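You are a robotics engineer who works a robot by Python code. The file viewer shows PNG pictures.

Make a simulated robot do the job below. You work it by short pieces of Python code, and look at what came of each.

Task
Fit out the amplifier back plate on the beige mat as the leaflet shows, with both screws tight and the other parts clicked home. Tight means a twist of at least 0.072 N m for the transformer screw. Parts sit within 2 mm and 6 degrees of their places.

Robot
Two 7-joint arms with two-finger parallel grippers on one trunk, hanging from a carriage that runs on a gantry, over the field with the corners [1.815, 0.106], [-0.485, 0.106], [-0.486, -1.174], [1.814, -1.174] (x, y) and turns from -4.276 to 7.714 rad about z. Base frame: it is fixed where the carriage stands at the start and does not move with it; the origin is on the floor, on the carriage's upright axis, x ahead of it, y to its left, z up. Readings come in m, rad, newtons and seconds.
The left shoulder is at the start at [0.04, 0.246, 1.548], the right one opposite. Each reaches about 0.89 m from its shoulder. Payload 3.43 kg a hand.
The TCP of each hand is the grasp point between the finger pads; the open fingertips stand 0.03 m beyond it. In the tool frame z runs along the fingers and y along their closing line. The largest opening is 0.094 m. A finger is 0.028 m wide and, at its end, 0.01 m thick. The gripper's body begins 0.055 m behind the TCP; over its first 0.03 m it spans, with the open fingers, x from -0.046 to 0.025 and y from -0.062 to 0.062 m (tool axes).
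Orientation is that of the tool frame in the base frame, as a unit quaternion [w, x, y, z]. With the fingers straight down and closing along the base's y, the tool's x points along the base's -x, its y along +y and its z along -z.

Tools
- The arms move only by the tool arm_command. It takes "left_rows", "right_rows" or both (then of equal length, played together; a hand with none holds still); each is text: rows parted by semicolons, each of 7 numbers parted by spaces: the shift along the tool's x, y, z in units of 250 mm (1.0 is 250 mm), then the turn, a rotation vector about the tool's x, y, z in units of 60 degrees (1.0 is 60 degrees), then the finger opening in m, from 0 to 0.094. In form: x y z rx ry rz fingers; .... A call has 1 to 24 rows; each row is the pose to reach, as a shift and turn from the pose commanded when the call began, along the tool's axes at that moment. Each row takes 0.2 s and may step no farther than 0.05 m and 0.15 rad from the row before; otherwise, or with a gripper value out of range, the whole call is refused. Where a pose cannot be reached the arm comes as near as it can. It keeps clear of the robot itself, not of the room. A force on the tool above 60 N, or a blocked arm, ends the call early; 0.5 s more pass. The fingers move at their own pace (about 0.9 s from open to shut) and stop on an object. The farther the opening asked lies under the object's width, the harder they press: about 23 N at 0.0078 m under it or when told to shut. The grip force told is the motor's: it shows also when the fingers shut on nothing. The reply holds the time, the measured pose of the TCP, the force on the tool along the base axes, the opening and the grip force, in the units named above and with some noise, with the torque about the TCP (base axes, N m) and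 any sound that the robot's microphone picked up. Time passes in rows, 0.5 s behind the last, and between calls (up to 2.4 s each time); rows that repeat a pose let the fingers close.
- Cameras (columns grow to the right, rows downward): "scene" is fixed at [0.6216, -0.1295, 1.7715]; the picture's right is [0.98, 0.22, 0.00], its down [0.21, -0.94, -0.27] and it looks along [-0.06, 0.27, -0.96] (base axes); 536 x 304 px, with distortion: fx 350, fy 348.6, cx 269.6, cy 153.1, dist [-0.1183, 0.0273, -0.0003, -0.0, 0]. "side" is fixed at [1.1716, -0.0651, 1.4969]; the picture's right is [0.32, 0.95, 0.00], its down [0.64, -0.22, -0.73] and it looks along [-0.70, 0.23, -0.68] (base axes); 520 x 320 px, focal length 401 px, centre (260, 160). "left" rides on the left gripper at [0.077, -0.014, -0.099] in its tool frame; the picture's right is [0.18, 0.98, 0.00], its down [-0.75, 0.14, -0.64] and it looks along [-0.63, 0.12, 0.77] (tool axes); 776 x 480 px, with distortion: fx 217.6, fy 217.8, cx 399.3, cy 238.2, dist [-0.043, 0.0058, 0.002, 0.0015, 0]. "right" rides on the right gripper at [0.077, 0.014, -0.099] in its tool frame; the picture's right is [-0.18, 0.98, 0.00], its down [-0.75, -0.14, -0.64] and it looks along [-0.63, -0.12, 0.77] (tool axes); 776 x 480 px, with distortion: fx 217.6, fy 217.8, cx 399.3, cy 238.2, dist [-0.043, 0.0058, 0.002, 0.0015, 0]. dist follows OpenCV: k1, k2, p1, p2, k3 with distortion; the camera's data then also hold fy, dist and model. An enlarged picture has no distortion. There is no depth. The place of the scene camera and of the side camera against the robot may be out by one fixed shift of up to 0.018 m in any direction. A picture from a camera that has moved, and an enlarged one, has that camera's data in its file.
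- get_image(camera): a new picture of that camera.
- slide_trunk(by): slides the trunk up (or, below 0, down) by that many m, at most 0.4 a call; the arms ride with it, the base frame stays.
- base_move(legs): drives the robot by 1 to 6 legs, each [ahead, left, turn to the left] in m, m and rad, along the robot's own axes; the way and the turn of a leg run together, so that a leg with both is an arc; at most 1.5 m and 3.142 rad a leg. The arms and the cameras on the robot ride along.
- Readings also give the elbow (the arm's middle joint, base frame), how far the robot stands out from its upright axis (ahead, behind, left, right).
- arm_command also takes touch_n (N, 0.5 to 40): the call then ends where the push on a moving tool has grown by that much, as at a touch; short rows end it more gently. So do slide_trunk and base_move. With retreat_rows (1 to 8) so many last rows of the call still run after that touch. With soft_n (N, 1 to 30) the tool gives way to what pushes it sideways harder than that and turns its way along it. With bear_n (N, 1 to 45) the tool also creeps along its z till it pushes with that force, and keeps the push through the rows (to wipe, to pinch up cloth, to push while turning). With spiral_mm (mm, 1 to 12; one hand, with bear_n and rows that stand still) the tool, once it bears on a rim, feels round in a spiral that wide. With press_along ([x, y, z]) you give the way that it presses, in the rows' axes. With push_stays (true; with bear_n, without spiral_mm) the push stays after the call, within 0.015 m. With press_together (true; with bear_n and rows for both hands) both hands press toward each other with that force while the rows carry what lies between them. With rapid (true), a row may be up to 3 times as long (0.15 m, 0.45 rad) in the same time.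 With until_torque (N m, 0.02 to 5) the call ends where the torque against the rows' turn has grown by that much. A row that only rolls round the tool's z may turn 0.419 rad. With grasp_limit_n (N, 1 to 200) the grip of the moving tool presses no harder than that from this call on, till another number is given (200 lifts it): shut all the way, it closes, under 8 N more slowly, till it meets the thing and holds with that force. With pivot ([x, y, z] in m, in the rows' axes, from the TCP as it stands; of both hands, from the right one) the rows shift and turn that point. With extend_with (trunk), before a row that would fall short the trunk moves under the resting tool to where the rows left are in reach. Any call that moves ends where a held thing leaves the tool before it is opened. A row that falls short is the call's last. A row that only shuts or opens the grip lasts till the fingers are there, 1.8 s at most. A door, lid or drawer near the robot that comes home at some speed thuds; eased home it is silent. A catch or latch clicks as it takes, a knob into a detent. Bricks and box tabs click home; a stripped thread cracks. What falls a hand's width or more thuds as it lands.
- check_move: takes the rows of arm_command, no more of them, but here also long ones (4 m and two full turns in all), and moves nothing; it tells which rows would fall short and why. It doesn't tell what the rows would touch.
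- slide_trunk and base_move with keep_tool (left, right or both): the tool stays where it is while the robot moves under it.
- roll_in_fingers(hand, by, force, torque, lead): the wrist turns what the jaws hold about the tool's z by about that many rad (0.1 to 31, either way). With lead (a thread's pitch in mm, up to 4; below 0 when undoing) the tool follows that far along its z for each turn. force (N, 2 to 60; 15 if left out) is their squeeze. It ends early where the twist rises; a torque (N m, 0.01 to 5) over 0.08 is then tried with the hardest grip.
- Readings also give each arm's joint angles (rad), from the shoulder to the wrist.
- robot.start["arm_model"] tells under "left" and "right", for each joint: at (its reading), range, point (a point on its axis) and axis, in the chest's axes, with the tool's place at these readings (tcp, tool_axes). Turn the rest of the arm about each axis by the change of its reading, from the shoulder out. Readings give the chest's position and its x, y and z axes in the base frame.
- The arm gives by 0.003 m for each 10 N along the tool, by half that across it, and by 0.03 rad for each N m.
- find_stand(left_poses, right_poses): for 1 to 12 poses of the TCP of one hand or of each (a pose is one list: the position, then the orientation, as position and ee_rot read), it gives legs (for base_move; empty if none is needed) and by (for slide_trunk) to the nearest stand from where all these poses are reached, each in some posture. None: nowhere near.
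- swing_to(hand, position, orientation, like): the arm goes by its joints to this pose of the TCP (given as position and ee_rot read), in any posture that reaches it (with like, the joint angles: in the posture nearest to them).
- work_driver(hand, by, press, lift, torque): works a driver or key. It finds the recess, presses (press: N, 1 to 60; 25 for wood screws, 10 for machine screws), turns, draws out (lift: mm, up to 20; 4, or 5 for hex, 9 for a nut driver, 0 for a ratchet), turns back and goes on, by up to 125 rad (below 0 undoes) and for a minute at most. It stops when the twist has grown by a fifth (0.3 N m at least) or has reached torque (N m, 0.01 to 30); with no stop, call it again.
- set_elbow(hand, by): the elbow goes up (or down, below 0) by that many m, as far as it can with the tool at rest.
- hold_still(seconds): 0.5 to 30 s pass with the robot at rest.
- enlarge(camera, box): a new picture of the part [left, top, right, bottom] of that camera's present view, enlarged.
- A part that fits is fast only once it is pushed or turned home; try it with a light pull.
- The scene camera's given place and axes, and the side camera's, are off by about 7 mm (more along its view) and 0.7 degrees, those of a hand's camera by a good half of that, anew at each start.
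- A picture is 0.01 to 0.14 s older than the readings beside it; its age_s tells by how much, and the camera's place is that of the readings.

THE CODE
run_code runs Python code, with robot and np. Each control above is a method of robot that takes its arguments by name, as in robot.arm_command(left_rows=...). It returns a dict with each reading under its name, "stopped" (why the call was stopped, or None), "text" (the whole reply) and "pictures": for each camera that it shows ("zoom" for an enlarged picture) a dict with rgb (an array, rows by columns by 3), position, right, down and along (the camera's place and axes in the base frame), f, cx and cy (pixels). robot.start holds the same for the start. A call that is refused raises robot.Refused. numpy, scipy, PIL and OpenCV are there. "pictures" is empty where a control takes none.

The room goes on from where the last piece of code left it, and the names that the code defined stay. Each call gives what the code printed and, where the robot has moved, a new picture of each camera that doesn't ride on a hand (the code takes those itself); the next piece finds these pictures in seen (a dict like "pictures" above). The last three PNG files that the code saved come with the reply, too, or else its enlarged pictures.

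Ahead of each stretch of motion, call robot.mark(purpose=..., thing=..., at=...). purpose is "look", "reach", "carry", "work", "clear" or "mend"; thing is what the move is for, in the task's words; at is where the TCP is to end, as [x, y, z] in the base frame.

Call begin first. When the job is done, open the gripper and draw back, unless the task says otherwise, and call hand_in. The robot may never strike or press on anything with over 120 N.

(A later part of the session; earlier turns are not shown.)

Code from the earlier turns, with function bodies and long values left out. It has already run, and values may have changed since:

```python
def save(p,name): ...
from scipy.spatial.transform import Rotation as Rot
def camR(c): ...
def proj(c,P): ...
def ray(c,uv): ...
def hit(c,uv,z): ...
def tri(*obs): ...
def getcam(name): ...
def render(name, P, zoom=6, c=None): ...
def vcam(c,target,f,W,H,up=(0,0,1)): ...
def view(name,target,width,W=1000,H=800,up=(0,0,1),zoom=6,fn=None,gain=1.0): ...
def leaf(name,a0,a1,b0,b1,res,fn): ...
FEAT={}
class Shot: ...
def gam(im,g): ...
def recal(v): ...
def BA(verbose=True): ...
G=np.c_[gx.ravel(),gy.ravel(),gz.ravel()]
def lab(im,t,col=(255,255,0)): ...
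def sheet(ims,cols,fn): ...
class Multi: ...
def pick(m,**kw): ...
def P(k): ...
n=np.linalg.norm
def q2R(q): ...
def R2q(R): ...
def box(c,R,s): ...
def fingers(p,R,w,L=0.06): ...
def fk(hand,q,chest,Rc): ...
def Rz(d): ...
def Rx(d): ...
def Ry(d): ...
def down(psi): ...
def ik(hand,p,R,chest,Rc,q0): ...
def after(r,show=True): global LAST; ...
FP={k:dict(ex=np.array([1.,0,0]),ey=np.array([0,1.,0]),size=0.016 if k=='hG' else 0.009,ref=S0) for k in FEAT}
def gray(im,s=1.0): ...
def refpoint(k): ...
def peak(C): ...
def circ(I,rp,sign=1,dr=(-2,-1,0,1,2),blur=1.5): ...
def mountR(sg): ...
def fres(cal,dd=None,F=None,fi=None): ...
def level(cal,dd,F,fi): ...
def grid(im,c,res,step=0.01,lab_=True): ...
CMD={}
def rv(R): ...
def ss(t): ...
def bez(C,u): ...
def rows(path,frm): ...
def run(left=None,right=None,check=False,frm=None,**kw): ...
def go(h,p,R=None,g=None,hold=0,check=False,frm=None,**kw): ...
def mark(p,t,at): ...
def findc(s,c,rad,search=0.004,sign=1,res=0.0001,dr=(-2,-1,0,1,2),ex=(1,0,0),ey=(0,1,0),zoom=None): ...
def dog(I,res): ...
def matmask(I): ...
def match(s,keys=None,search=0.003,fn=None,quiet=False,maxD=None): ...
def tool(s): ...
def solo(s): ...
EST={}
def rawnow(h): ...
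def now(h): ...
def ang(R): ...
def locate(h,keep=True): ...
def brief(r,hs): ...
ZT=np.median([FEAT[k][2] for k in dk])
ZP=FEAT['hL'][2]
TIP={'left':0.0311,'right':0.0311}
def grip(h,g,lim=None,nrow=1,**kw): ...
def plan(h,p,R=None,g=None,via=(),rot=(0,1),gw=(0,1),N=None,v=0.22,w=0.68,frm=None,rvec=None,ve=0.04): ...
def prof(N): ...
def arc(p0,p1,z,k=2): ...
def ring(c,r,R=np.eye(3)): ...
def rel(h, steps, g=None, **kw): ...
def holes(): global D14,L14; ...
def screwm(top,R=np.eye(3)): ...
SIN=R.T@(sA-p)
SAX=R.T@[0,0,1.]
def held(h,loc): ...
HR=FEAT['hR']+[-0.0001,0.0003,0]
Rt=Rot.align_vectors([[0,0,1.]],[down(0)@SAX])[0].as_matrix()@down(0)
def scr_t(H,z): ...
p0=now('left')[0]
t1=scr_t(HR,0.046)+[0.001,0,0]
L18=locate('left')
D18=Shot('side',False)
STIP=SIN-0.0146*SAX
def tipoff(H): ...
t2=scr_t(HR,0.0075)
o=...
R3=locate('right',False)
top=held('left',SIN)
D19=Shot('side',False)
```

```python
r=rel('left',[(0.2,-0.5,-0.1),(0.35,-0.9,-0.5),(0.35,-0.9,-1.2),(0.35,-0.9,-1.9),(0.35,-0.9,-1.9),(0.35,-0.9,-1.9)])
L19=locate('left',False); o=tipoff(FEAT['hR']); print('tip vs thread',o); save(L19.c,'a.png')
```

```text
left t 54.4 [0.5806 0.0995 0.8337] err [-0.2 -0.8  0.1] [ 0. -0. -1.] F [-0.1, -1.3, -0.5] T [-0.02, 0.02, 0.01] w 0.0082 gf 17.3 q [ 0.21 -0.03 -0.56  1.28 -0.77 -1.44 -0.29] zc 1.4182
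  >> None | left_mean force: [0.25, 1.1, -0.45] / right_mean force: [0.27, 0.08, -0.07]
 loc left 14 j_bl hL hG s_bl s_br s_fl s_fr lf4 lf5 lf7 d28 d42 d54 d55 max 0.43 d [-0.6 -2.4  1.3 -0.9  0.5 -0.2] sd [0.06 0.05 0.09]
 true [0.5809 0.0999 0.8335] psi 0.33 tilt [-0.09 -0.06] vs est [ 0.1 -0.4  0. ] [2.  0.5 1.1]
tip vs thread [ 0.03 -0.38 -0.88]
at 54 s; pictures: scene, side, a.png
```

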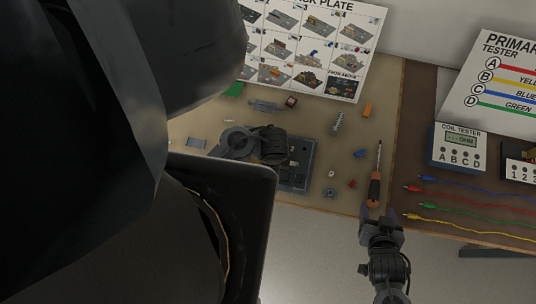

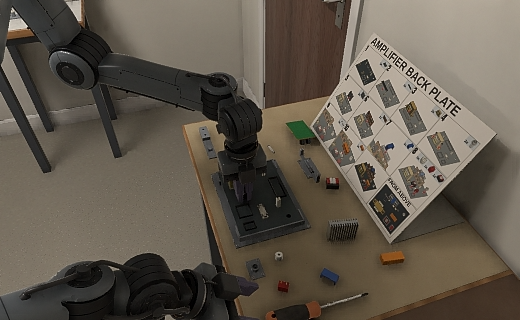

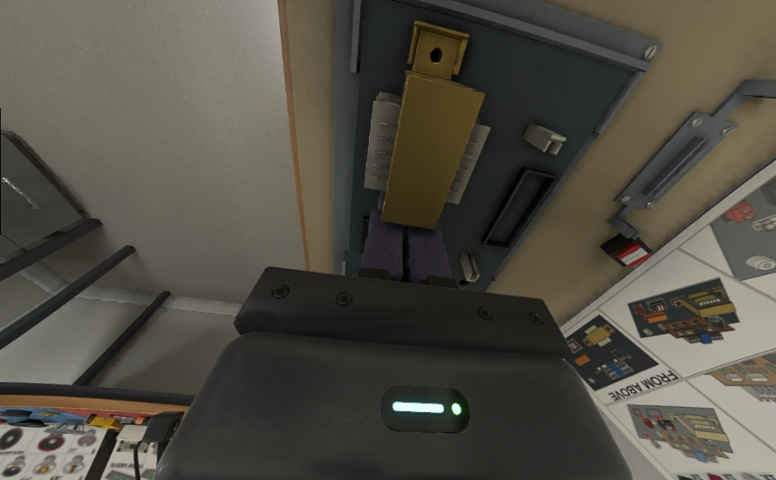

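```python
for k in('hL','hR'): FP.pop(k)
print('left foot hole',(findc(L19,FEAT['hL']+[0,0,.0048],.0029,.002)[0]-FEAT['hL'])*1e3)
mark('clear','transformer screw',now('left')[0]+[0,0,0.06])
r=grip('left',0.016)
sB=P('scB'); sB[2]=ZT+0.0146; p0=now('left')[0]; hi=np.array([sB[0]-0.008,sB[1],ZT+0.022+TIP['left']])
mark('reach','transformer screw',[hi[0],hi[1],ZT+0.041])
pa=plan('left',hi,down(0),0.022,via=[p0+[0.002,0,0.05],p0+[0.004,0,0.09],p0+[0.004,0,0.1],p0+[0,0,0.1],p0+[-0.05,0,0.1],hi+[0.02,0,0.07],hi+[0,0,0.04],hi+[0,0,0.02]],gw=(0.3,1),v=0.22)
print(np.array([p for p,_,_ in pa])[:10])
r=run(left=pa)
L20=locate('left'); D20=Shot('side',False); R3=locate('right',False); top=FEAT['hR']+[0,0,0.0135]
M7=Multi([(L20,sB-[0,0,.005],0.03),(D20,top-[0,0,.005],0.03),(R3,top-[0,0,.005],0.03)],'b.png',cols=3,W=450,H=450,draw=[screwm(sB),screwm(top)[:3]])
```

```text
left foot hole [ 0.0338 -0.1504  4.8   ]
left t 55.2 [0.5806 0.0995 0.8337] err [-0.3 -0.4  0.2] [-2. -1. -2.] F [0.6, 0.0, -0.3] T [0.01, -0.02, 0.0] w 0.0164 gf 0.0 q [ 0.21 -0.03 -0.56  1.28 -0.77 -1.44 -0.29] zc 1.4182
  >> None | left_mean force: [0.19, -0.03, 0.25] / right_mean force: [-0.02, -0.03, -0.18]
[[0.5811 0.0999 0.8389]
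 [0.5818 0.0999 0.8547]
 [0.5827 0.0999 0.8845]
 [0.5686 0.1005 0.92  ]
 [0.5277 0.1025 0.9237]
 [0.4866 0.1047 0.9199]
 [0.4458 0.107  0.9138]
 [0.4052 0.1094 0.906 ]
 [0.365  0.1118 0.8966]
 [0.3277 0.114  0.8856]]
left t 59.3 [0.2674 0.1176 0.832 ] err [ 2.1 -0.1  0.1] [-4. -6. -6.] F [1.1, -1.0, -0.4] T [-0.03, 0.0, -0.05] w 0.0221 gf 0.0 q [ 0.04  0.06  0.24  1.44 -0.6  -1.48 -1.27] zc 1.4185
 loc left 4 b_l b_r lf0 d53 max 0.04 d [ 0.4 -2.5  0.5  0.8 -0.4 -1.2] sd [0.18 0.13 0.26]
 true [0.2664 0.1183 0.8322] psi -0.26 tilt [ 0.33 -0.16] vs est [1.1 0.6 0.3] [-2.8 -5.7 -4.6]
 loc right 12 j_fr g_br g_fl g_fr lf0 lf1 lf2 lf3 lf4 lf8 lf10 d46 max 0.07 d [-0.7  0.2  1.1  0.2 -0.4 -0.9] sd [0.14 0.2  0.17]
 true [0.8712 0.0206 0.873 ] psi 88.49 tilt [ 0.05 40.27] vs est [-0.   0.1 -0.1] [0.1 0.  0. ]
at 59 s; pictures: scene, side, b.png
```

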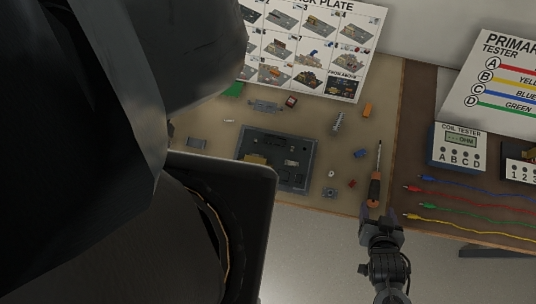

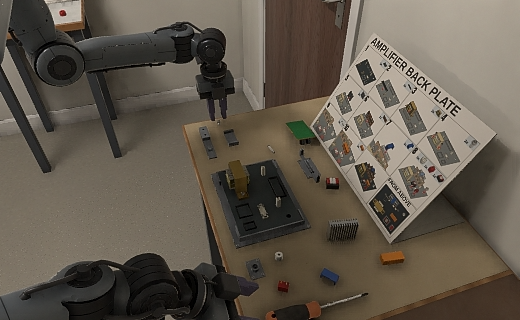

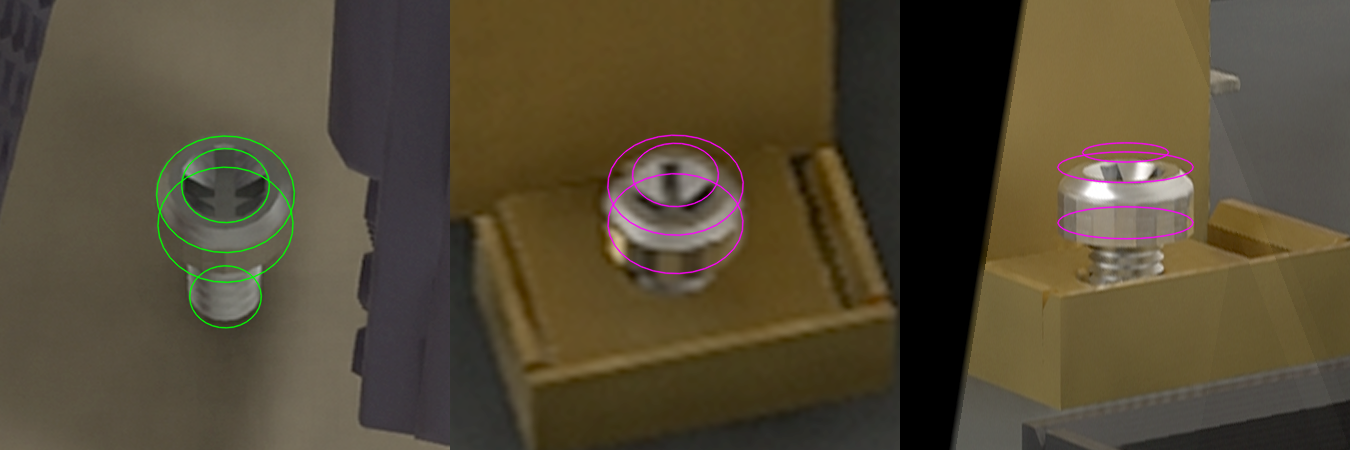

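```python
tg=np.array([sB[0]-0.008,sB[1]+0.0001,ZT+0.0100+0.0308])
r=go('left',tg,down(0),0.016,v=0.02)
L21=locate('left'); p,R=EST['left']; loc=R.T@(sB-p)*1e3; print('screw in tool',np.round(loc,2))
v1=L21.view(sB-[0,0,.003],0.03,450,450)
if abs(loc[1])<0.7 and -9.5<loc[0]<-7 and 25<loc[2]<27.2:
    r=grip('left',0.0,7)
    L22=locate('left'); p,R=EST['left']; SIN=R.T@(sB-p); SAX=R.T@[0,0,1.]; print('screw in tool',np.round(SIN*1e3,2))
else: L22=L21
D22=Shot('side',False)
M7=Multi([(L21,sB-[0,0,.003],0.03),(L22,sB-[0,0,.003],0.03),(D22,sB-[0,0,.005],0.03)],'b.png',cols=3,W=450,H=450,draw=[screwm(sB)])
```

```text
left t 60.7 [0.2631 0.1163 0.8173] err [-2.2 -1.5 -2.4] [0. 2. 1.] F [0.5, -0.5, 1.1] T [-0.03, 0.02, 0.01] w 0.0159 gf 0.1 q [ 0.04  0.09  0.21  1.4  -0.57 -1.43 -1.26] zc 1.4185
 loc left 4 b_l b_r lf0 d53 max 0.04 d [ 1.2 -1.   0.9  0.8  0.9 -0.2] sd [0.2  0.13 0.25]
 true [0.2637 0.1176 0.8179] psi 0.14 tilt [-0.06  0.07] vs est [0.6 1.3 0.6] [ 1.1 -1.1  1.1]
screw in tool [-9.59  0.04 24.39]
at 61 s; pictures: scene, side, b.png
```

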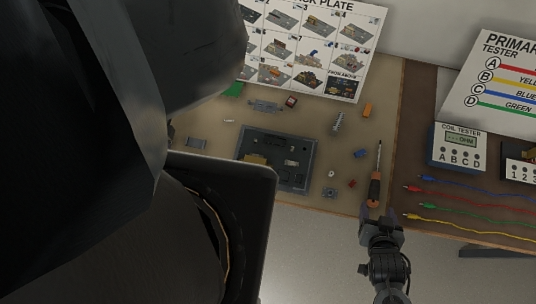

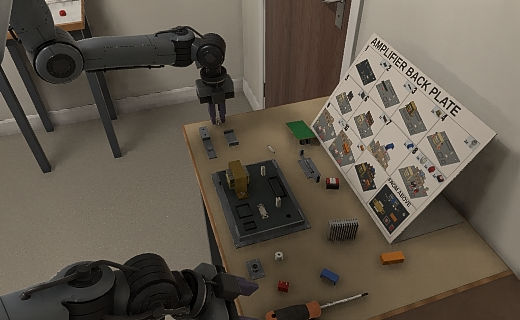

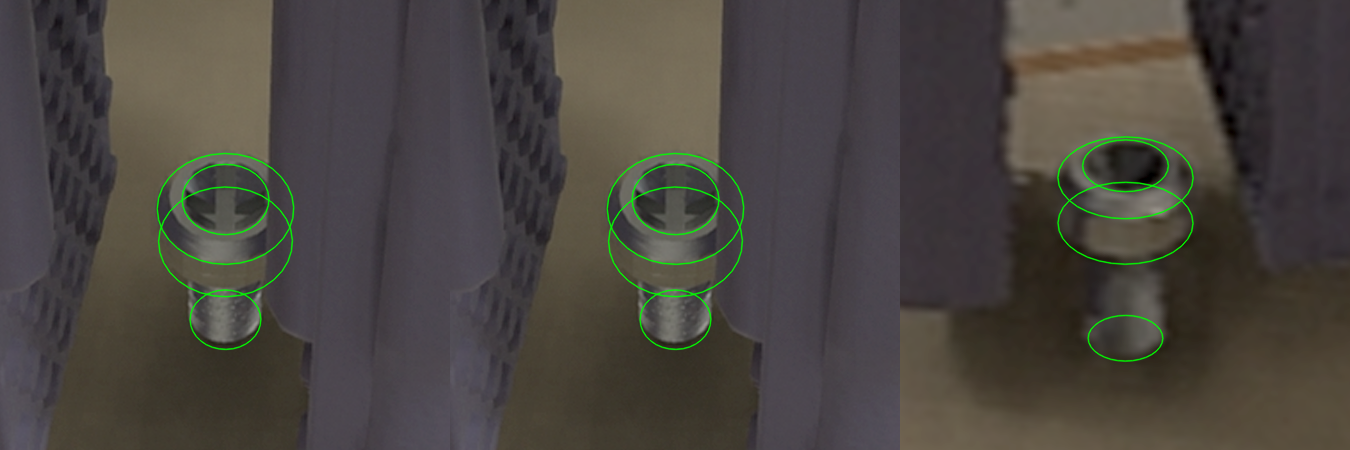

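```python
r=rel('left',[(0.5,0,0.9),(0.9,0,1.7)])
L21=locate('left',False); p,R=EST['left']; loc=R.T@(sB-p)*1e3; print('screw in tool',np.round(loc,2))
if abs(loc[1])<0.75 and -10<loc[0]<-7 and 24.9<loc[2]<27.2:
    r=grip('left',0.0,7)
    L22=locate('left'); p,R=EST['left']; SIN=R.T@(sB-p); SAX=R.T@[0,0,1.]; print('screw in tool',np.round(SIN*1e3,2))
else: L22=L21
D22=Shot('side',False)
M7=Multi([(L21,sB-[0,0,.003],0.03),(L22,sB-[0,0,.003],0.03),(D22,sB-[0,0,.005],0.03)],'b.png',cols=3,W=450,H=450,draw=[screwm(sB)])
```

```text
left t 61.6 [0.2662 0.1161 0.8202] err [ 1.5 -1.4  0.7] [-1.  0. -0.] F [-0.7, -0.4, -0.4] T [0.01, 0.0, -0.03] w 0.0159 gf 0.0 q [ 0.04  0.08  0.21  1.41 -0.58 -1.44 -1.25] zc 1.4185
 loc left 4 b_l b_r lf0 d53 max 0.03 d [-0.7 -0.7 -0.3  0.9 -0.5  0.2] sd [0.19 0.13 0.26]
 true [0.2659 0.117  0.8201] psi 0.13 tilt [-0.1   0.05] vs est [ 1.2 -0.5  0.6] [-0.3  0.8 -0.1]
screw in tool [-7.51  0.58 26.67]
left t 62.7 [0.2647 0.1165 0.8202] err [-1.1 -0.6  0. ] [-1. -2.  0.] F [-0.1, -0.2, -0.3] T [0.01, 0.03, -0.02] w 0.0082 gf 9.1 q [ 0.04  0.08  0.21  1.41 -0.58 -1.44 -1.25] zc 1.4185
  >> None | left_mean force: [0.1, 0.0, 0.02] / right_mean force: [0.17, -0.03, -0.06]
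 loc left 4 b_l b_r lf0 d53 max 0.06 d [ 0.  -0.3 -0.5  1.3  0.5  0.6] sd [0.19 0.13 0.25]
 true [0.2657 0.1175 0.82  ] psi 0.15 tilt [0.01 0.04] vs est [-0.1  0.5 -0.1] [-0.2 -2.1  0.3]
screw in tool [-7.59  0.06 26.56]
at 63 s; pictures: scene, side, b.png
```

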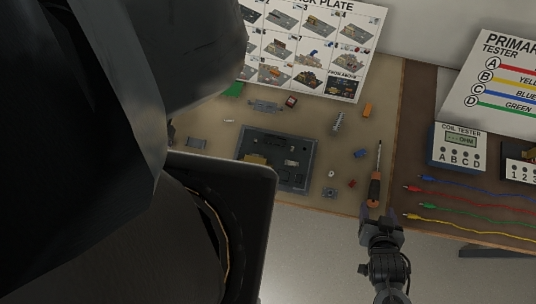

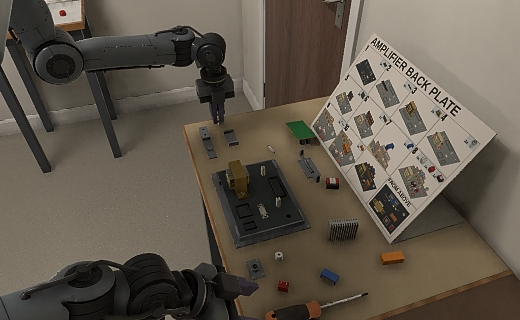

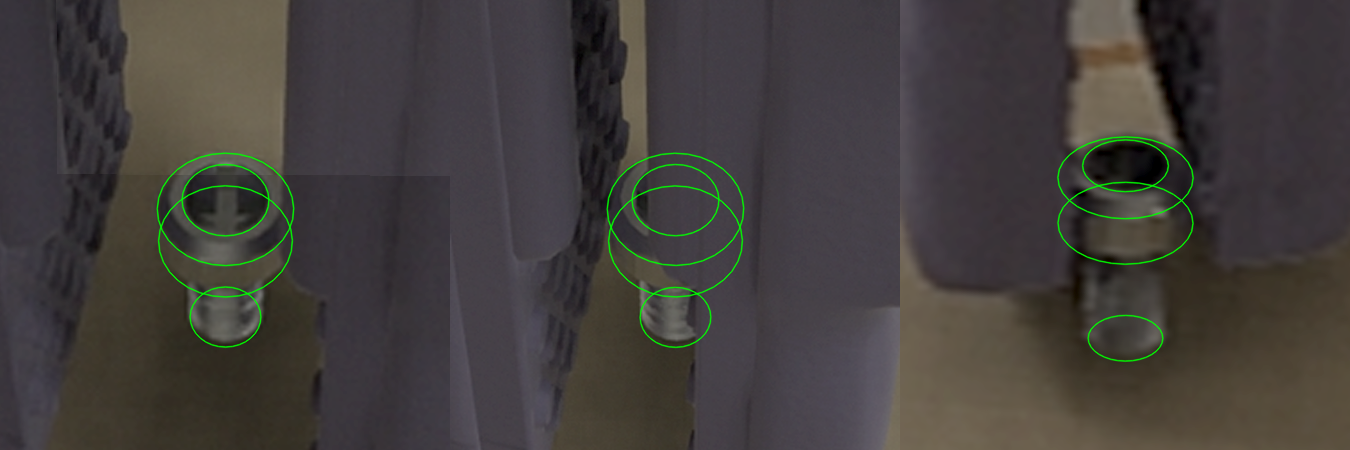

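```python
SIN[0]-=0.0002; STIP=SIN-0.0146*SAX
HL=FEAT['hL'].copy(); Rt=down(0)
mark('carry','transformer screw',scr_t(HL,0))
p0=now('left')[0]; t1=scr_t(HL,0.012)+[-0.0025,0,0]
r=go('left',t1,Rt,via=[p0+[0,0,0.03],p0+[0.01,0,0.045],t1+[-0.08,0,0.02],t1+[-0.015,0,0.01]],v=0.2,ve=0.02,grasp_limit_n=18)
L23=locate('left'); top=held('left',SIN); print('tip',tipoff(HL))
f=findc(L23,HL+[0,0,.0048],.0029,.002); print('foot hole',(f[0]-HL)*1e3,f[1:])
M7=Multi([(L23,top-[0,0,.012],0.04)],'b.png',cols=1,W=500,H=500,draw=[screwm(top)[2:],[ring(HL+[0,0,.0048],.0029)]])
```

```text
left t 65.6 [0.4853 0.1012 0.8464] err [-0.7  0.9 -1.3] [-2.  2.  3.] F [-0.7, -0.5, 0.3] T [0.01, -0.02, -0.01] w 0.0079 gf 17.1 q [ 0.02  0.01 -0.33  1.52 -0.42 -1.54 -0.87] zc 1.4185
 loc left 12 j_bl j_fl s_bl s_br s_fl s_fr lf3 lf4 lf9 d47 d54 d99 max 0.15 d [ 1.1 -1.6 -0.6  0.3  0.3  0.5] sd [0.07 0.06 0.11]
 true [0.4856 0.1017 0.8468] psi 0.15 tilt [-0.08  0.03] vs est [-0.4  1.4 -0.9] [0.4 1.4 2.6]
tip [-3.    1.4  11.09]
foot hole [ 1.8354 -0.9897  4.8   ] (0.21, 0.0026999999999999997)
at 66 s; pictures: scene, side, b.png
```

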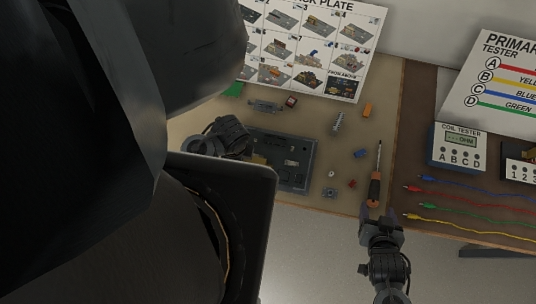

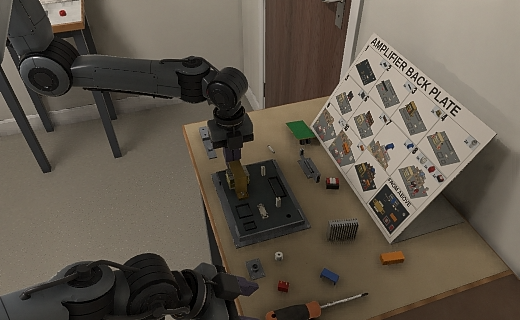

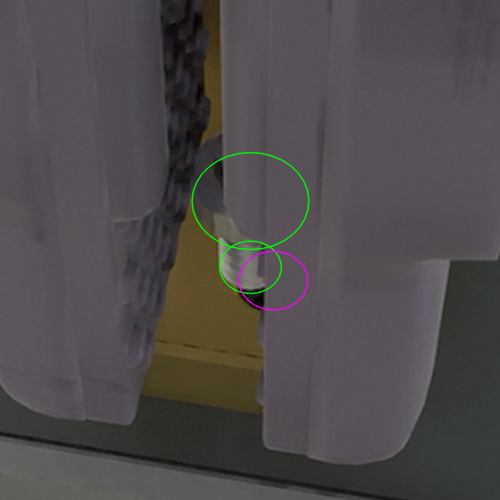

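```python
r=rel('left',[(0.9,-0.4,-1.0),(2.0,-0.9,-2.7),(2.6,-1.05,-4.2),(2.7,-1.1,-4.7)])
L19=locate('left',False); o=tipoff(HL); print('tip',o)
if n(o[:2])<0.8:
    dx,dy=-0.8*o[:2]; dz=-(o[2]-0.8)
    r=rel('left',[(dx,dy,dz*f) for f in(0.05,0.2,0.45,0.72,0.92,1,1)])
    L19=locate('left',False); o=tipoff(HL); print('tip',o)
top=held('left',SIN)
M7=Multi([(L19,top-[0,0,.01],0.03)],'b.png',cols=1,W=400,H=400,draw=[screwm(top)[2:],[ring(HL+[0,0,.0048],.0029)]])
```

```text
left t 66.5 [0.4873 0.0999 0.8419] err [-1.  -0.6 -0.2] [-0. -1. -0.] F [1.0, -0.8, 0.0] T [-0.01, 0.0, 0.0] w 0.0079 gf 16.7 q [ 0.02  0.02 -0.34  1.51 -0.42 -1.52 -0.86] zc 1.4185
 loc left 11 j_bl j_fl s_bl s_br s_fl s_fr lf3 lf4 d47 d54 d99 max 0.13 d [-0.7  0.  -0.2  0.6  0.7  0.2] sd [0.08 0.07 0.11]
 true [0.4876 0.1003 0.8419] psi 0.13 tilt [-0.07  0.04] vs est [-0.7 -0.3 -0.2] [ 0.3 -0.2 -0.3]
tip [-1.01  0.01  6.16]
at 67 s; pictures: scene, side, b.png
```

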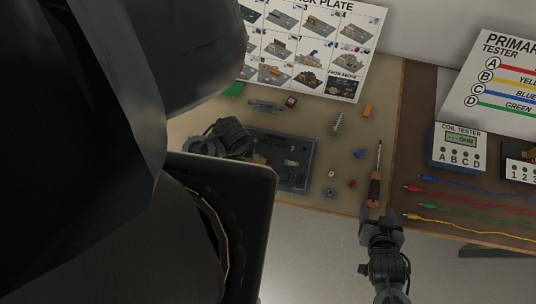

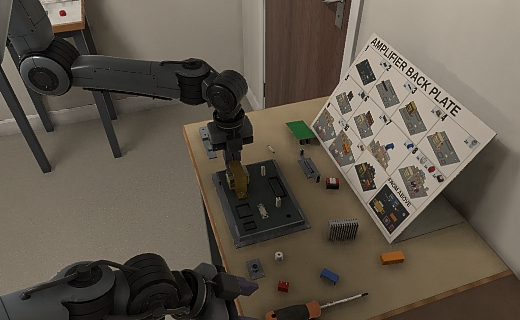

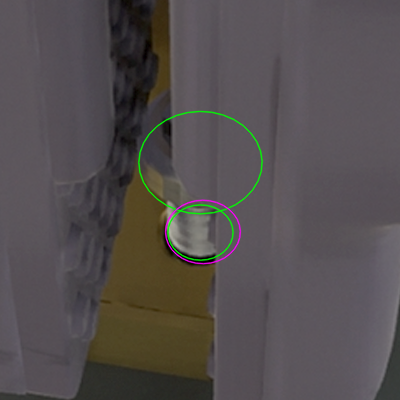

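```python
r=rel('left',[(0.7,0,-0.1),(0.95,0,-0.6),(0.95,0,-1.2)])
L19=locate('left',False); o=tipoff(HL); print('tip',o)
if n(o[:2])<0.6:
    dx,dy=-0.8*o[:2]; dz=-(o[2]+0.9)
    r=rel('left',[(dx,dy,dz*f) for f in(0.1,0.3,0.55,0.78,0.94,1,1,1)])
    L19=locate('left',False); o=tipoff(HL); print('tip',o)
top=held('left',SIN)
M7=Multi([(L19,top-[0,0,.006],0.03)],'b.png',cols=1,W=400,H=400,draw=[screwm(top)[2:],[ring(HL+[0,0,.0048],.0029)]])
```

```text
left t 67.4 [0.4881 0.0991 0.8409] err [-0.4 -1.2  0.2] [-0.  0. -0.] F [-0.6, -0.1, -0.3] T [0.0, -0.03, 0.03] w 0.0079 gf 17.4 q [ 0.02  0.02 -0.34  1.51 -0.42 -1.52 -0.86] zc 1.4185
 loc left 11 j_bl j_fl s_bl s_br s_fl s_fr lf3 lf4 d47 d54 d99 max 0.17 d [-0.4  0.2  0.3  0.6  0.5 -0.3] sd [0.08 0.07 0.11]
 true [0.4886 0.0998 0.8409] psi 0.14 tilt [-0.11  0.07] vs est [ 0.1 -0.5  0.3] [0.4 0.6 0.2]
tip [ 0.01 -0.48  5.21]
left t 69.0 [0.4881 0.0993 0.8358] err [-0.5 -0.9  1. ] [-2. -1. -0.] F [-0.7, 0.1, -0.5] T [-0.02, 0.0, 0.01] w 0.0079 gf 17.2 q [ 0.03  0.02 -0.35  1.49 -0.41 -1.5  -0.85] zc 1.4185
  >> None | left_mean force: [-0.15, -0.18, -0.1] / right_mean force: [0.51, -0.44, 0.24]
 loc left 11 j_bl j_fl s_bl s_br s_fl s_fr lf3 lf4 d47 d54 d99 max 0.15 d [ 0.1  0.  -0.7  0.9  0.8  0.9] sd [0.07 0.06 0.11]
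 true [0.489  0.1001 0.8359] psi 0.10 tilt [-0.03  0.03] vs est [ 0.4 -0.   1.1] [-0.5 -1.3 -0.6]
tip [ 0.46 -0.17  0.16]
at 69 s; pictures: scene, side, b.png
```

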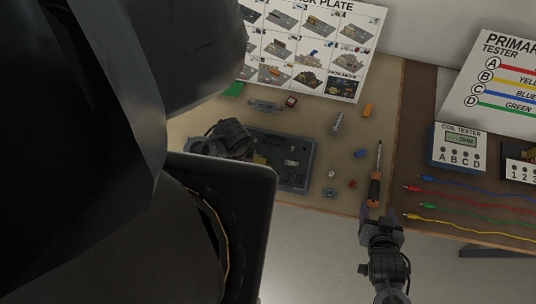

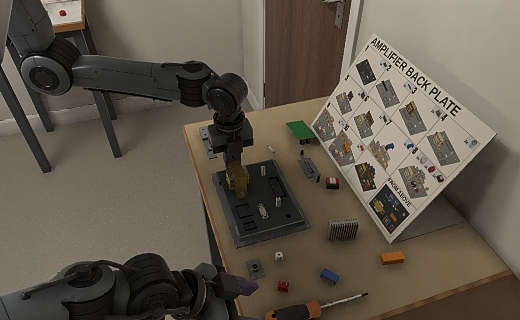

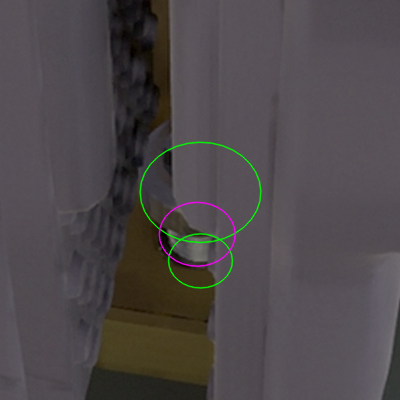

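```python
r=rel('left',[(-0.3,0.05,-0.4),(-0.4,0.1,-1.1),(-0.4,0.1,-1.6),(-0.4,0.1,-1.6)])
L19=locate('left',False); o=tipoff(HL); print('tip',o)
if o[2]<-0.5:
    mark('clear','transformer screw',now('left')[0]+[-0.01,0,0.03]); r=grip('left',0.016)
S1=Shot('scene',False); D1=Shot('side',False); R3=locate('right',False)
dt=P('dr_tip'); dh=P('dr_hole'); print(dt,P('dr_blk'),dh,ZT)
de=np.array([dh[0],0.052,ZT+0.0168]); 
def frame_z(z,x):
    z=np.array(z,float)/n(z); x=np.array(x,float)-z*(z@x); x/=n(x); return np.c_[x,np.cross(z,x),z]
def sq(c,r,R,e=3.0): t=np.linspace(0,2*np.pi,49); k=r/(abs(np.cos(t))**e+abs(np.sin(t))**e)**(1/e); return np.array(c)+np.c_[k*np.cos(t),k*np.sin(t),0*t]@R.T
def drvm(de,dt,xh=(0,0,-1)):
    R=frame_z(dt-de,xh); z=R[:,2]; return [np.array([de,dt]),sq(de+z*0.013,0.016,R),sq(de+z*0.05,0.016,R),ring(de+z*0.097,0.013,R),ring(de+z*0.107,0.003,R),de[None]]
Rd=frame_z(dt-de,(0,0,-1))
M9=Multi([(S1,[0.875,0.10,0.79],0.10),(D1,[0.875,0.11,0.79],0.10,(0,1,0)),(R3,[0.875,0.08,0.795],0.07)],'b.png',W=500,H=700,cols=3,draw=[drvm(de,dt)])
```

```text
left t 69.9 [0.4887 0.0984 0.8329] err [ 0.  -1.8 -1.4] [-0.  2.  0.] F [0.1, 1.3, -1.2] T [0.04, 0.01, -0.01] w 0.008 gf 16.8 q [ 0.03  0.02 -0.35  1.49 -0.41 -1.5  -0.85] zc 1.4185
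 loc left 6 j_fl lf3 lf4 d47 d54 d99 max 0.15 d [ 0.8 -1.7 -0.3  1.5  1.4 -0.3] sd [0.07 0.07 0.12]
 true [0.4887 0.0999 0.8335] psi 0.17 tilt [-0.11  0.13] vs est [ 0.1 -0.3 -0.7] [1.7 1.3 1.2]
tip [ 0.1  -0.29 -2.18]
left t 70.7 [0.4886 0.0979 0.833 ] err [-0.2 -2.  -0.6] [-2.  1. -0.] F [-0.1, -0.2, 0.0] T [0.0, -0.03, 0.01] w 0.0162 gf 0.1 q [ 0.03  0.02 -0.35  1.49 -0.41 -1.5  -0.85] zc 1.4185
  >> None | left_mean force: [0.3, 0.43, 0.1] / right_mean force: [0.07, 0.04, 0.06]
 loc right 12 j_fr g_br g_fl g_fr lf0 lf1 lf2 lf3 lf4 lf8 lf10 d46 max 0.08 d [-0.7  0.2  1.1  0.2 -0.3 -0.8] sd [0.14 0.2  0.17]
 true [0.8713 0.0205 0.8731] psi 88.49 tilt [ 0.05 40.26] vs est [ 0.  -0.1  0. ] [-0.2 -0.   0. ]
[0.8764 0.2589 0.7844] [0.8763 0.2443 0.7848] [0.8726 0.0687 0.8104] 0.7788647733637892
at 71 s; pictures: scene, side, b.png
```

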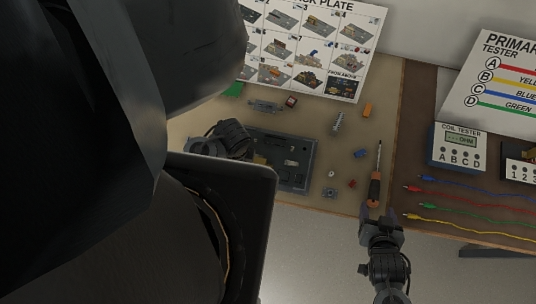

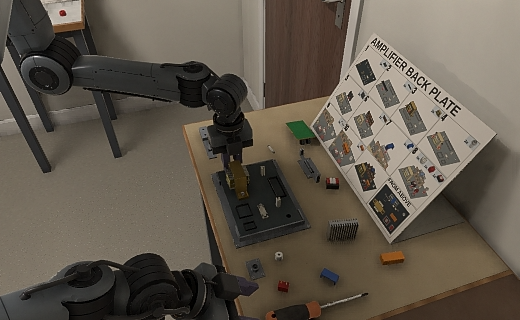

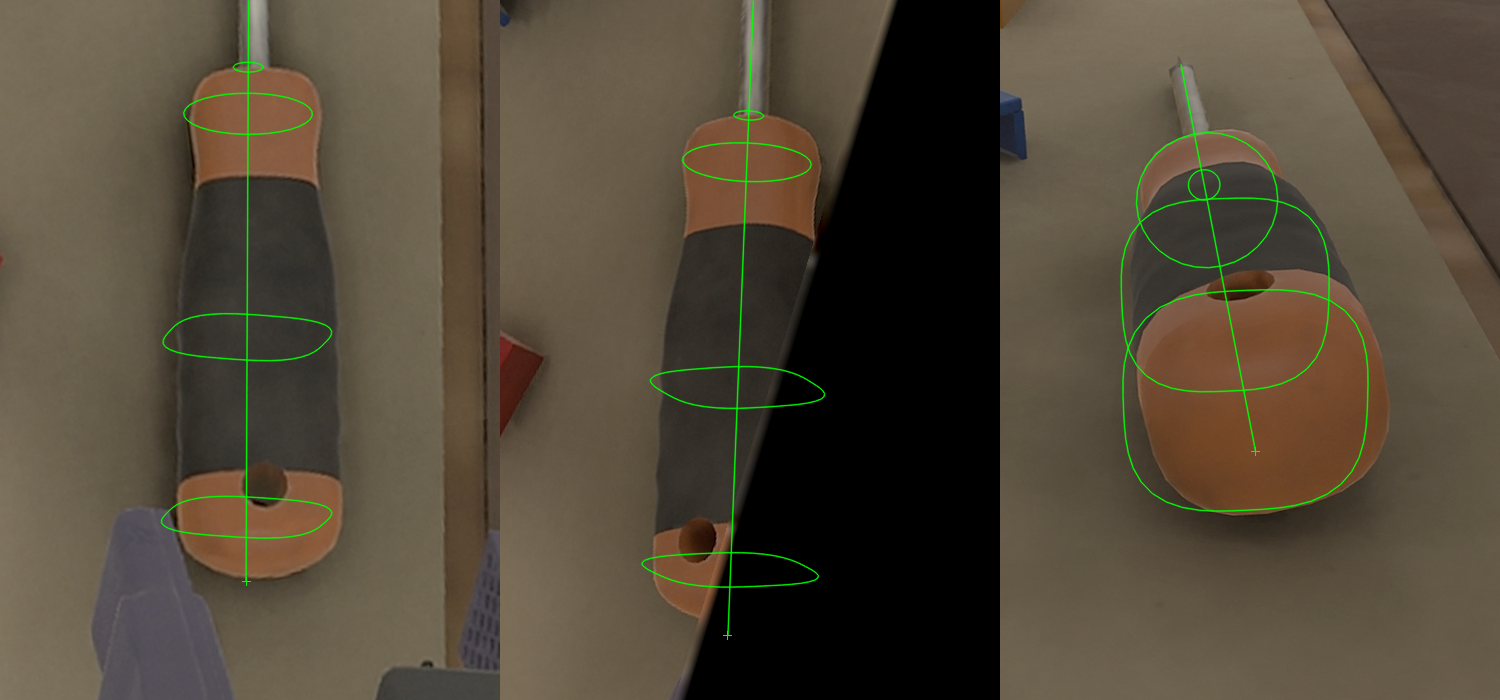

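```python
de=np.array([0.8752,0.0535,ZT+0.017]); Rd=frame_z(dt-de,(0,0,-1)); dg=de+Rd[:,2]*0.0155; print(dg,Rd)
p0=now('left')[0]; park=np.array([0.36,0.26,0.875])
pl_=plan('left',park,down(-5),0.064,via=[p0+[-0.001,0,0.03],p0+[-0.004,0,0.04],p0+[-0.05,0,0.045]],gw=(0.3,1))
t1=dg+[0,0,0.004]
pr_=plan('right',t1,Rd,0.048,via=[[0.874,0.018,0.83],[0.875,0.02,0.803]],rot=(0,0.7),ve=0.02)
run(pl_,pr_,check=True)
mark('reach','screwdriver',dg)
r=run(pl_,pr_)
L24=locate('left'); S1=Shot('scene',False); D1=Shot('side',False); R4=Shot('right',False)
p,R=now('right')
M9=Multi([(S1,[0.875,0.07,0.79],0.11),(D1,[0.86,0.08,0.79],0.10,(0,1,0)),(L24,FEAT['hL']+[0,0,.008],0.03)],'b.png',W=500,H=600,cols=3,draw=[drvm(de,dt),fingers(p,R,0.048),screwm(FEAT['hL']+[0,0,.0122])[:2]])
```

```text
[0.8753 0.069  0.795 ] [[-0.0003 -1.      0.0057]
 [-0.0556  0.0057  0.9984]
 [-0.9985  0.     -0.0556]]
12 rows: every row is in reach
left t 73.5 [0.3614 0.2606 0.8735] err [ 1.4  0.6 -1.5] [-0.  3. -6.] F [-0.7, 0.7, 0.1] T [0.02, 0.01, -0.01] w 0.0641 gf 0.0 q [ 0.47  0.04 -0.05  1.01 -0.52 -1.47 -1.17] zc 1.4185
right t 73.5 [0.8744 0.0704 0.8003] err [-0.9  1.5  1.3] [ 0. -1. -1.] F [0.4, 0.3, 0.3] T [-0.01, 0.01, -0.02] w 0.0479 gf 0.1 q [-0.38  0.14 -0.2   1.13  0.4   0.73  0.34] zc 1.4185
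 loc left 10 j_bl j_fl s_bl s_fl b_l b_r lf0 lf10 d47 d54 max 0.11 d [ 1.4  0.6 -0.2  0.7  0.5  0.2] sd [0.07 0.11 0.08]
 true [0.3613 0.2606 0.8739] psi -5.35 tilt [-0.07 -0.03] vs est [ 1.3  0.6 -1.1] [-0.5  1.3 -6.1]
at 74 s; pictures: scene, side, b.png
```

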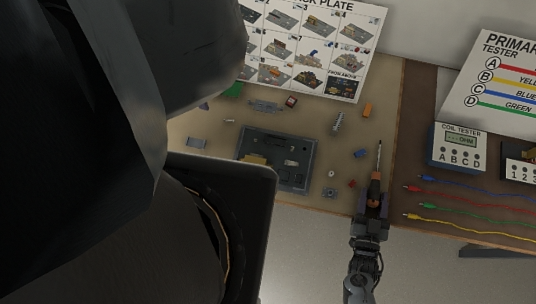

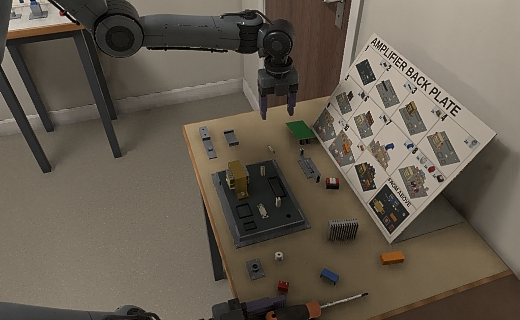

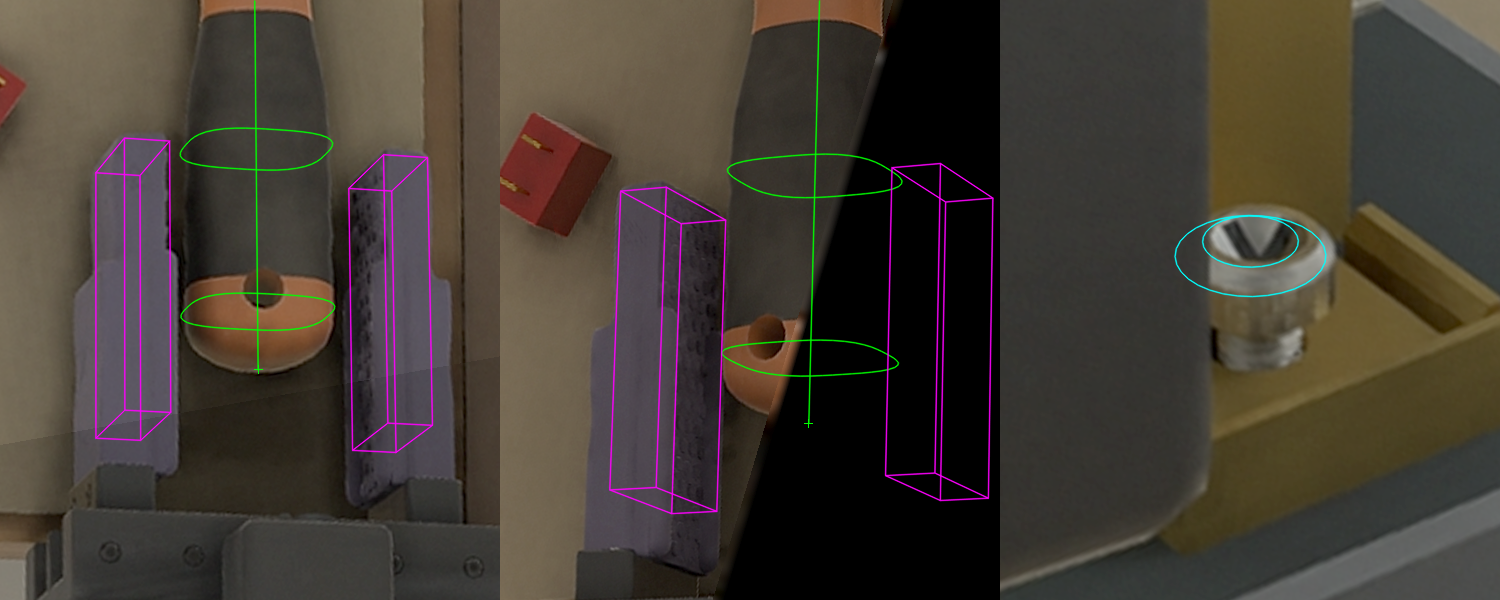

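```python
r=rel('right',[(0.1,-0.1,-1.0),(0.3,-0.3,-2.4),(0.4,-0.4,-3.6),(0.4,-0.5,-4.3)],touch_n=2.5)
r=grip('right',0.0,200)
S1=Shot('scene',False); D1=Shot('side',False); p,R=now('right'); DGRIP=(p.copy(),R.copy()); DRAW=rawnow('right')
M9=Multi([(S1,[0.875,0.15,0.79],0.12),(D1,[0.87,0.15,0.79],0.12,(0,1,0))],'b.png',W=450,H=900,cols=2,draw=[drvm(de,dt)[:1],fingers(p,R,r['right_grip_width'])])
```

```text
right t 74.6 [0.8753 0.0686 0.7966] err [-0.4  0.2  1.8] [ 1. -0. -2.] F [-0.5, -0.1, 0.4] T [-0.03, 0.0, 0.01] w 0.0479 gf 0.0 q [-0.38  0.14 -0.2   1.11  0.4   0.74  0.34] zc 1.4185
right t 75.7 [0.8752 0.0687 0.7965] err [-0.5  0.3  1.7] [ 1. -1. -2.] F [0.1, -0.1, 1.1] T [0.0, 0.04, 0.0] w 0.0327 gf 23.1 q [-0.38  0.14 -0.2   1.11  0.4   0.74  0.34] zc 1.4185
  >> None | left_mean force: [0.11, -0.01, -0.04] / right_mean force: [-0.22, -0.08, -0.06]
at 76 s; pictures: scene, side, b.png
```

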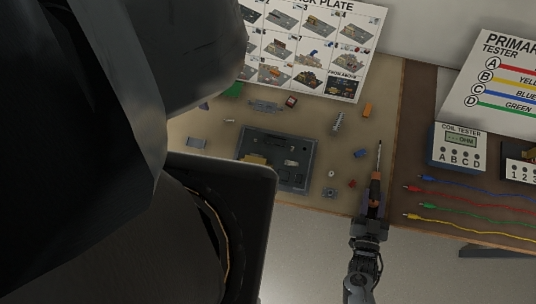

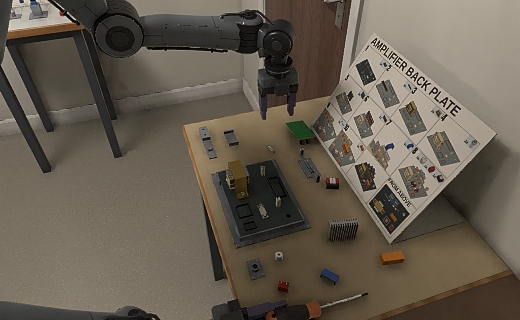

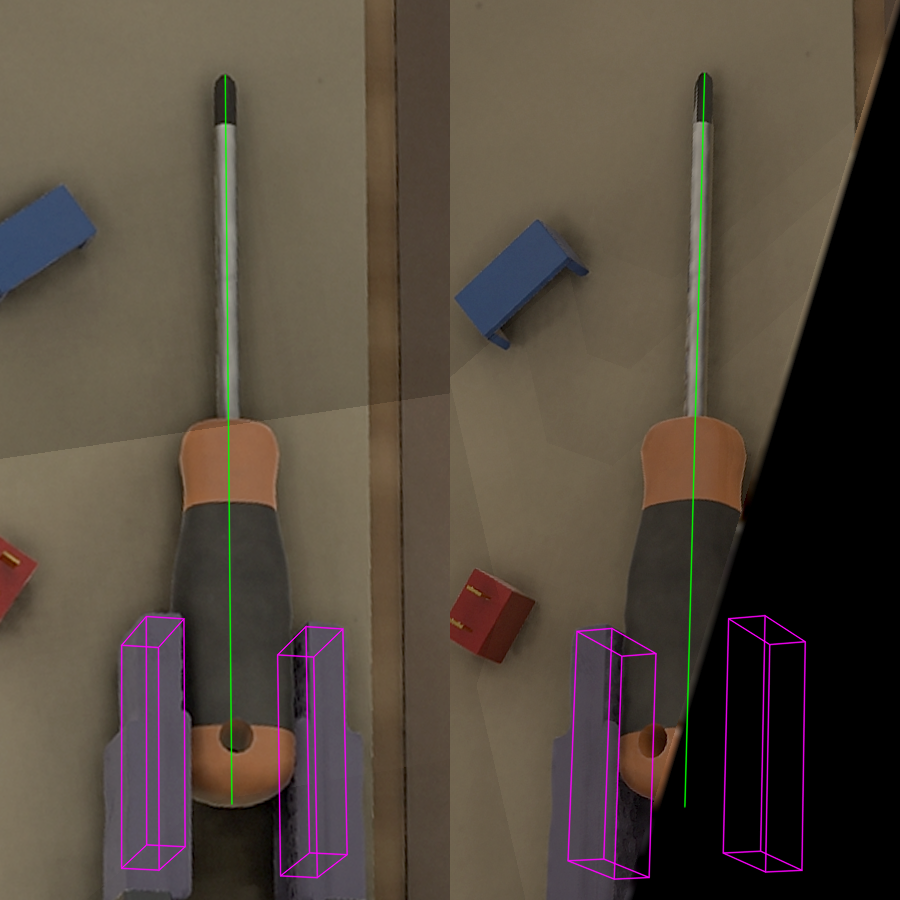

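```python
p,R=DRAW; DT=R.T@(dt-p); print('tip in tool',DT)
ZH=ZP+0.0122
t1=FEAT['hR']+[0.005,0,0]; t1[2]=ZH+0.012+DT[2]
mark('carry','screwdriver',t1)
def slide(by,**kw):
    z0=LAST['chest position'][2]; r=after(robot.slide_trunk(by=by,**kw),False); dz=r['chest position'][2]-z0
    for h in('left','right'):
        if kw.get('keep_tool') not in(h,'both'): CMD[h]=(now(h)[0]+[0,0,dz],now(h)[1])
        else: CMD[h]=now(h)
    brief(r,['left','right']); return r
r=slide(0.128)
p0=now('right')[0]
pa=plan('right',t1,down(90),via=[p0+[-0.03,0.02,0.08],t1+[0.12,0.0,0.06],t1+[0.015,0,0.04]],rot=(0,0.8),ve=0.025)
print(np.array([np.r_[p,p+R@DT] for p,R,_ in pa])); run(right=pa,check=True)
```

```text
tip in tool [0.0015 0.0002 0.1906]
left t 77.8 [0.3604 0.2593 1.0016] err [-0.8 -1.3  1.1] [-1.  0. -1.] F [-0.3, -0.1, -0.1] T [-0.01, -0.01, 0.05] w 0.0641 gf 0.0 q [ 0.46  0.03 -0.04  1.03 -0.47 -1.48 -1.22] zc 1.5451
right t 77.8 [0.8755 0.0687 0.9235] err [-0.2  0.2  2.2] [-3. -0. -1.] F [-0.3, -0.2, -1.2] T [-0.05, 0.02, 0.0] w 0.0327 gf 23.1 q [-0.38  0.14 -0.21  1.11  0.41  0.74  0.35] zc 1.5451
[[0.8736 0.0697 0.9263 0.8745 0.2595 0.9085]
 [0.8659 0.0732 0.9405 0.8667 0.2606 0.906 ]
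 [0.8509 0.0777 0.9596 0.8516 0.2589 0.9006]
 [0.8331 0.0816 0.9763 0.8337 0.2535 0.894 ]
 [0.8135 0.0849 0.9909 0.814  0.2444 0.8867]
 [0.7925 0.0878 1.0037 0.7929 0.2322 0.8792]
 [0.7705 0.0904 1.0146 0.7708 0.2171 0.8722]
 [0.7477 0.0926 1.0238 0.7479 0.1994 0.8659]
 [0.7242 0.0946 1.0312 0.7243 0.1796 0.8606]
 [0.7002 0.0963 1.0367 0.7002 0.158  0.8564]
 [0.6757 0.0977 1.0402 0.6756 0.1351 0.8533]
 [0.6511 0.0988 1.0411 0.6509 0.1113 0.8509]
 [0.6264 0.0997 1.0388 0.6262 0.0981 0.8482]
 [0.607  0.1002 1.0338 0.6068 0.0986 0.8432]
 [0.5937 0.1004 1.0275 0.5935 0.0988 0.8369]
 [0.5852 0.1005 1.0209 0.585  0.0989 0.8303]
 [0.5802 0.1005 1.0149 0.58   0.0989 0.8243]
 [0.578  0.1005 1.0108 0.5778 0.0989 0.8202]
 [0.5774 0.1005 1.0093 0.5771 0.0989 0.8187]]
19 rows: every row is in reach
at 78 s; pictures: scene, side
```

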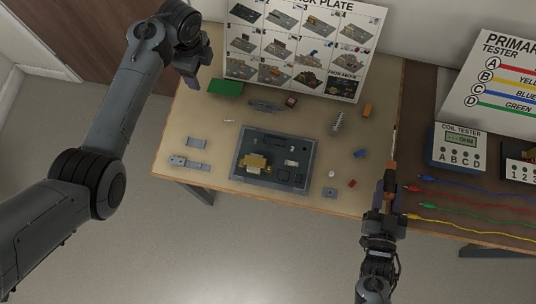

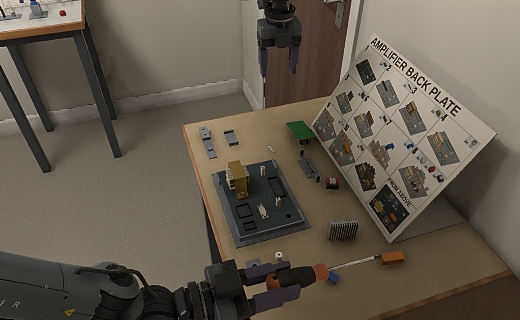

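```python
S2=Shot('scene',False); D2=Shot('side',False); L25=locate('left'); p,R=rawnow('right'); tp=p+R@DT
a=FEAT['hL']+[0,0,.0122]; b=FEAT['hR']+[0,0,.0122]
M9=Multi([(S2,tp,0.04),(D2,tp,0.04,(0,1,0)),(S2,b,0.025),(D2,b,0.025),(S2,a,0.025),(L25,a,0.025)],'b.png',W=380,H=380,cols=4,draw=[[tp[None]],screwm(a)[:2]+screwm(b)[:2]])
S2.cover(G,6)
```

```text
loc left 18 j_bl j_fl s_bl s_br s_fl s_fr b_l b_r lf0 lf1 lf10 d28 d47 d51 d53 d54 d55 d99 max 0.14 d [ 1.4 -1.6  1.3  0.7  0.7 -0.4] sd [0.11 0.16 0.09]
 true [0.3605 0.2601 1.0019] psi -5.33 tilt [-0.06 -0.03] vs est [-0.7 -0.5  1.5] [-0.1 -0.3  0.4]
at 78 s; pictures: b.png
```

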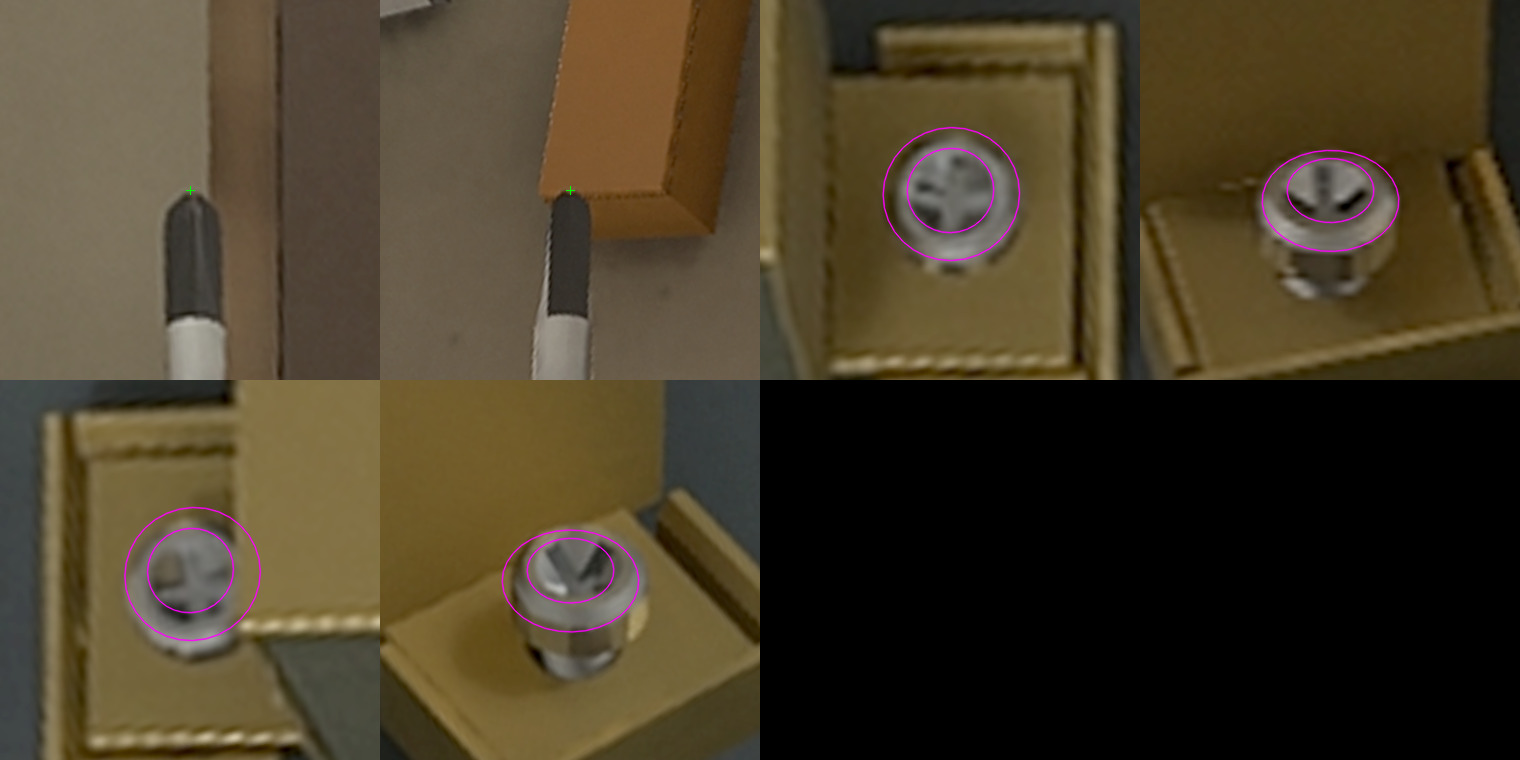

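```python
EST['right']=rawnow('right'); p0=now('right')[0]; t1=t1+[-0.001,0.0013,0]
mark('carry','screwdriver',t1)
r=go('right',t1,down(90),via=[p0+[-0.03,0.02,0.08],t1+[0.12,0.0,0.06],t1+[0.015,0,0.04]],rot=(0,0.8),ve=0.025)
R5=locate('right'); D2=Shot('side',False); S3=Shot('scene',False); tp=held('right',DT); print(tp-b)
M9=Multi([(R5,tp,0.04),(D2,tp,0.04)],'b.png',W=500,H=500,cols=2,draw=[[tp[None]],screwm(b)[:1]])
```

```text
right t 81.9 [0.5765 0.1014 1.011 ] err [ 0.1 -0.4  1.7] [ 6. -3.  7.] F [-0.3, 0.7, -0.5] T [-0.03, 0.03, -0.02] w 0.0327 gf 23.5 q [ 0.18 -0.12 -0.8   1.39  0.99 -1.61 -0.14] zc 1.5456
 loc right 25 j_bl j_br j_fl j_fr hG s_fl g_bl g_br g_fl g_fr b_l b_r lf1 d2 d27 d31 d38 d44 d46 d47 d51 d53 d54 d55 d99 max 0.12 d [ 1.4  0.9 -1.   0.4  0.2 -1.2] sd [0.11 0.11 0.07]
 true [0.5765 0.1008 1.0118] psi 90.35 tilt [0.17 0.4 ] vs est [ 0.2 -1.   2.5] [ 6.9 -3.1  6.2]
[0.0045 0.0001 0.0145]
at 82 s; pictures: scene, side, b.png
```

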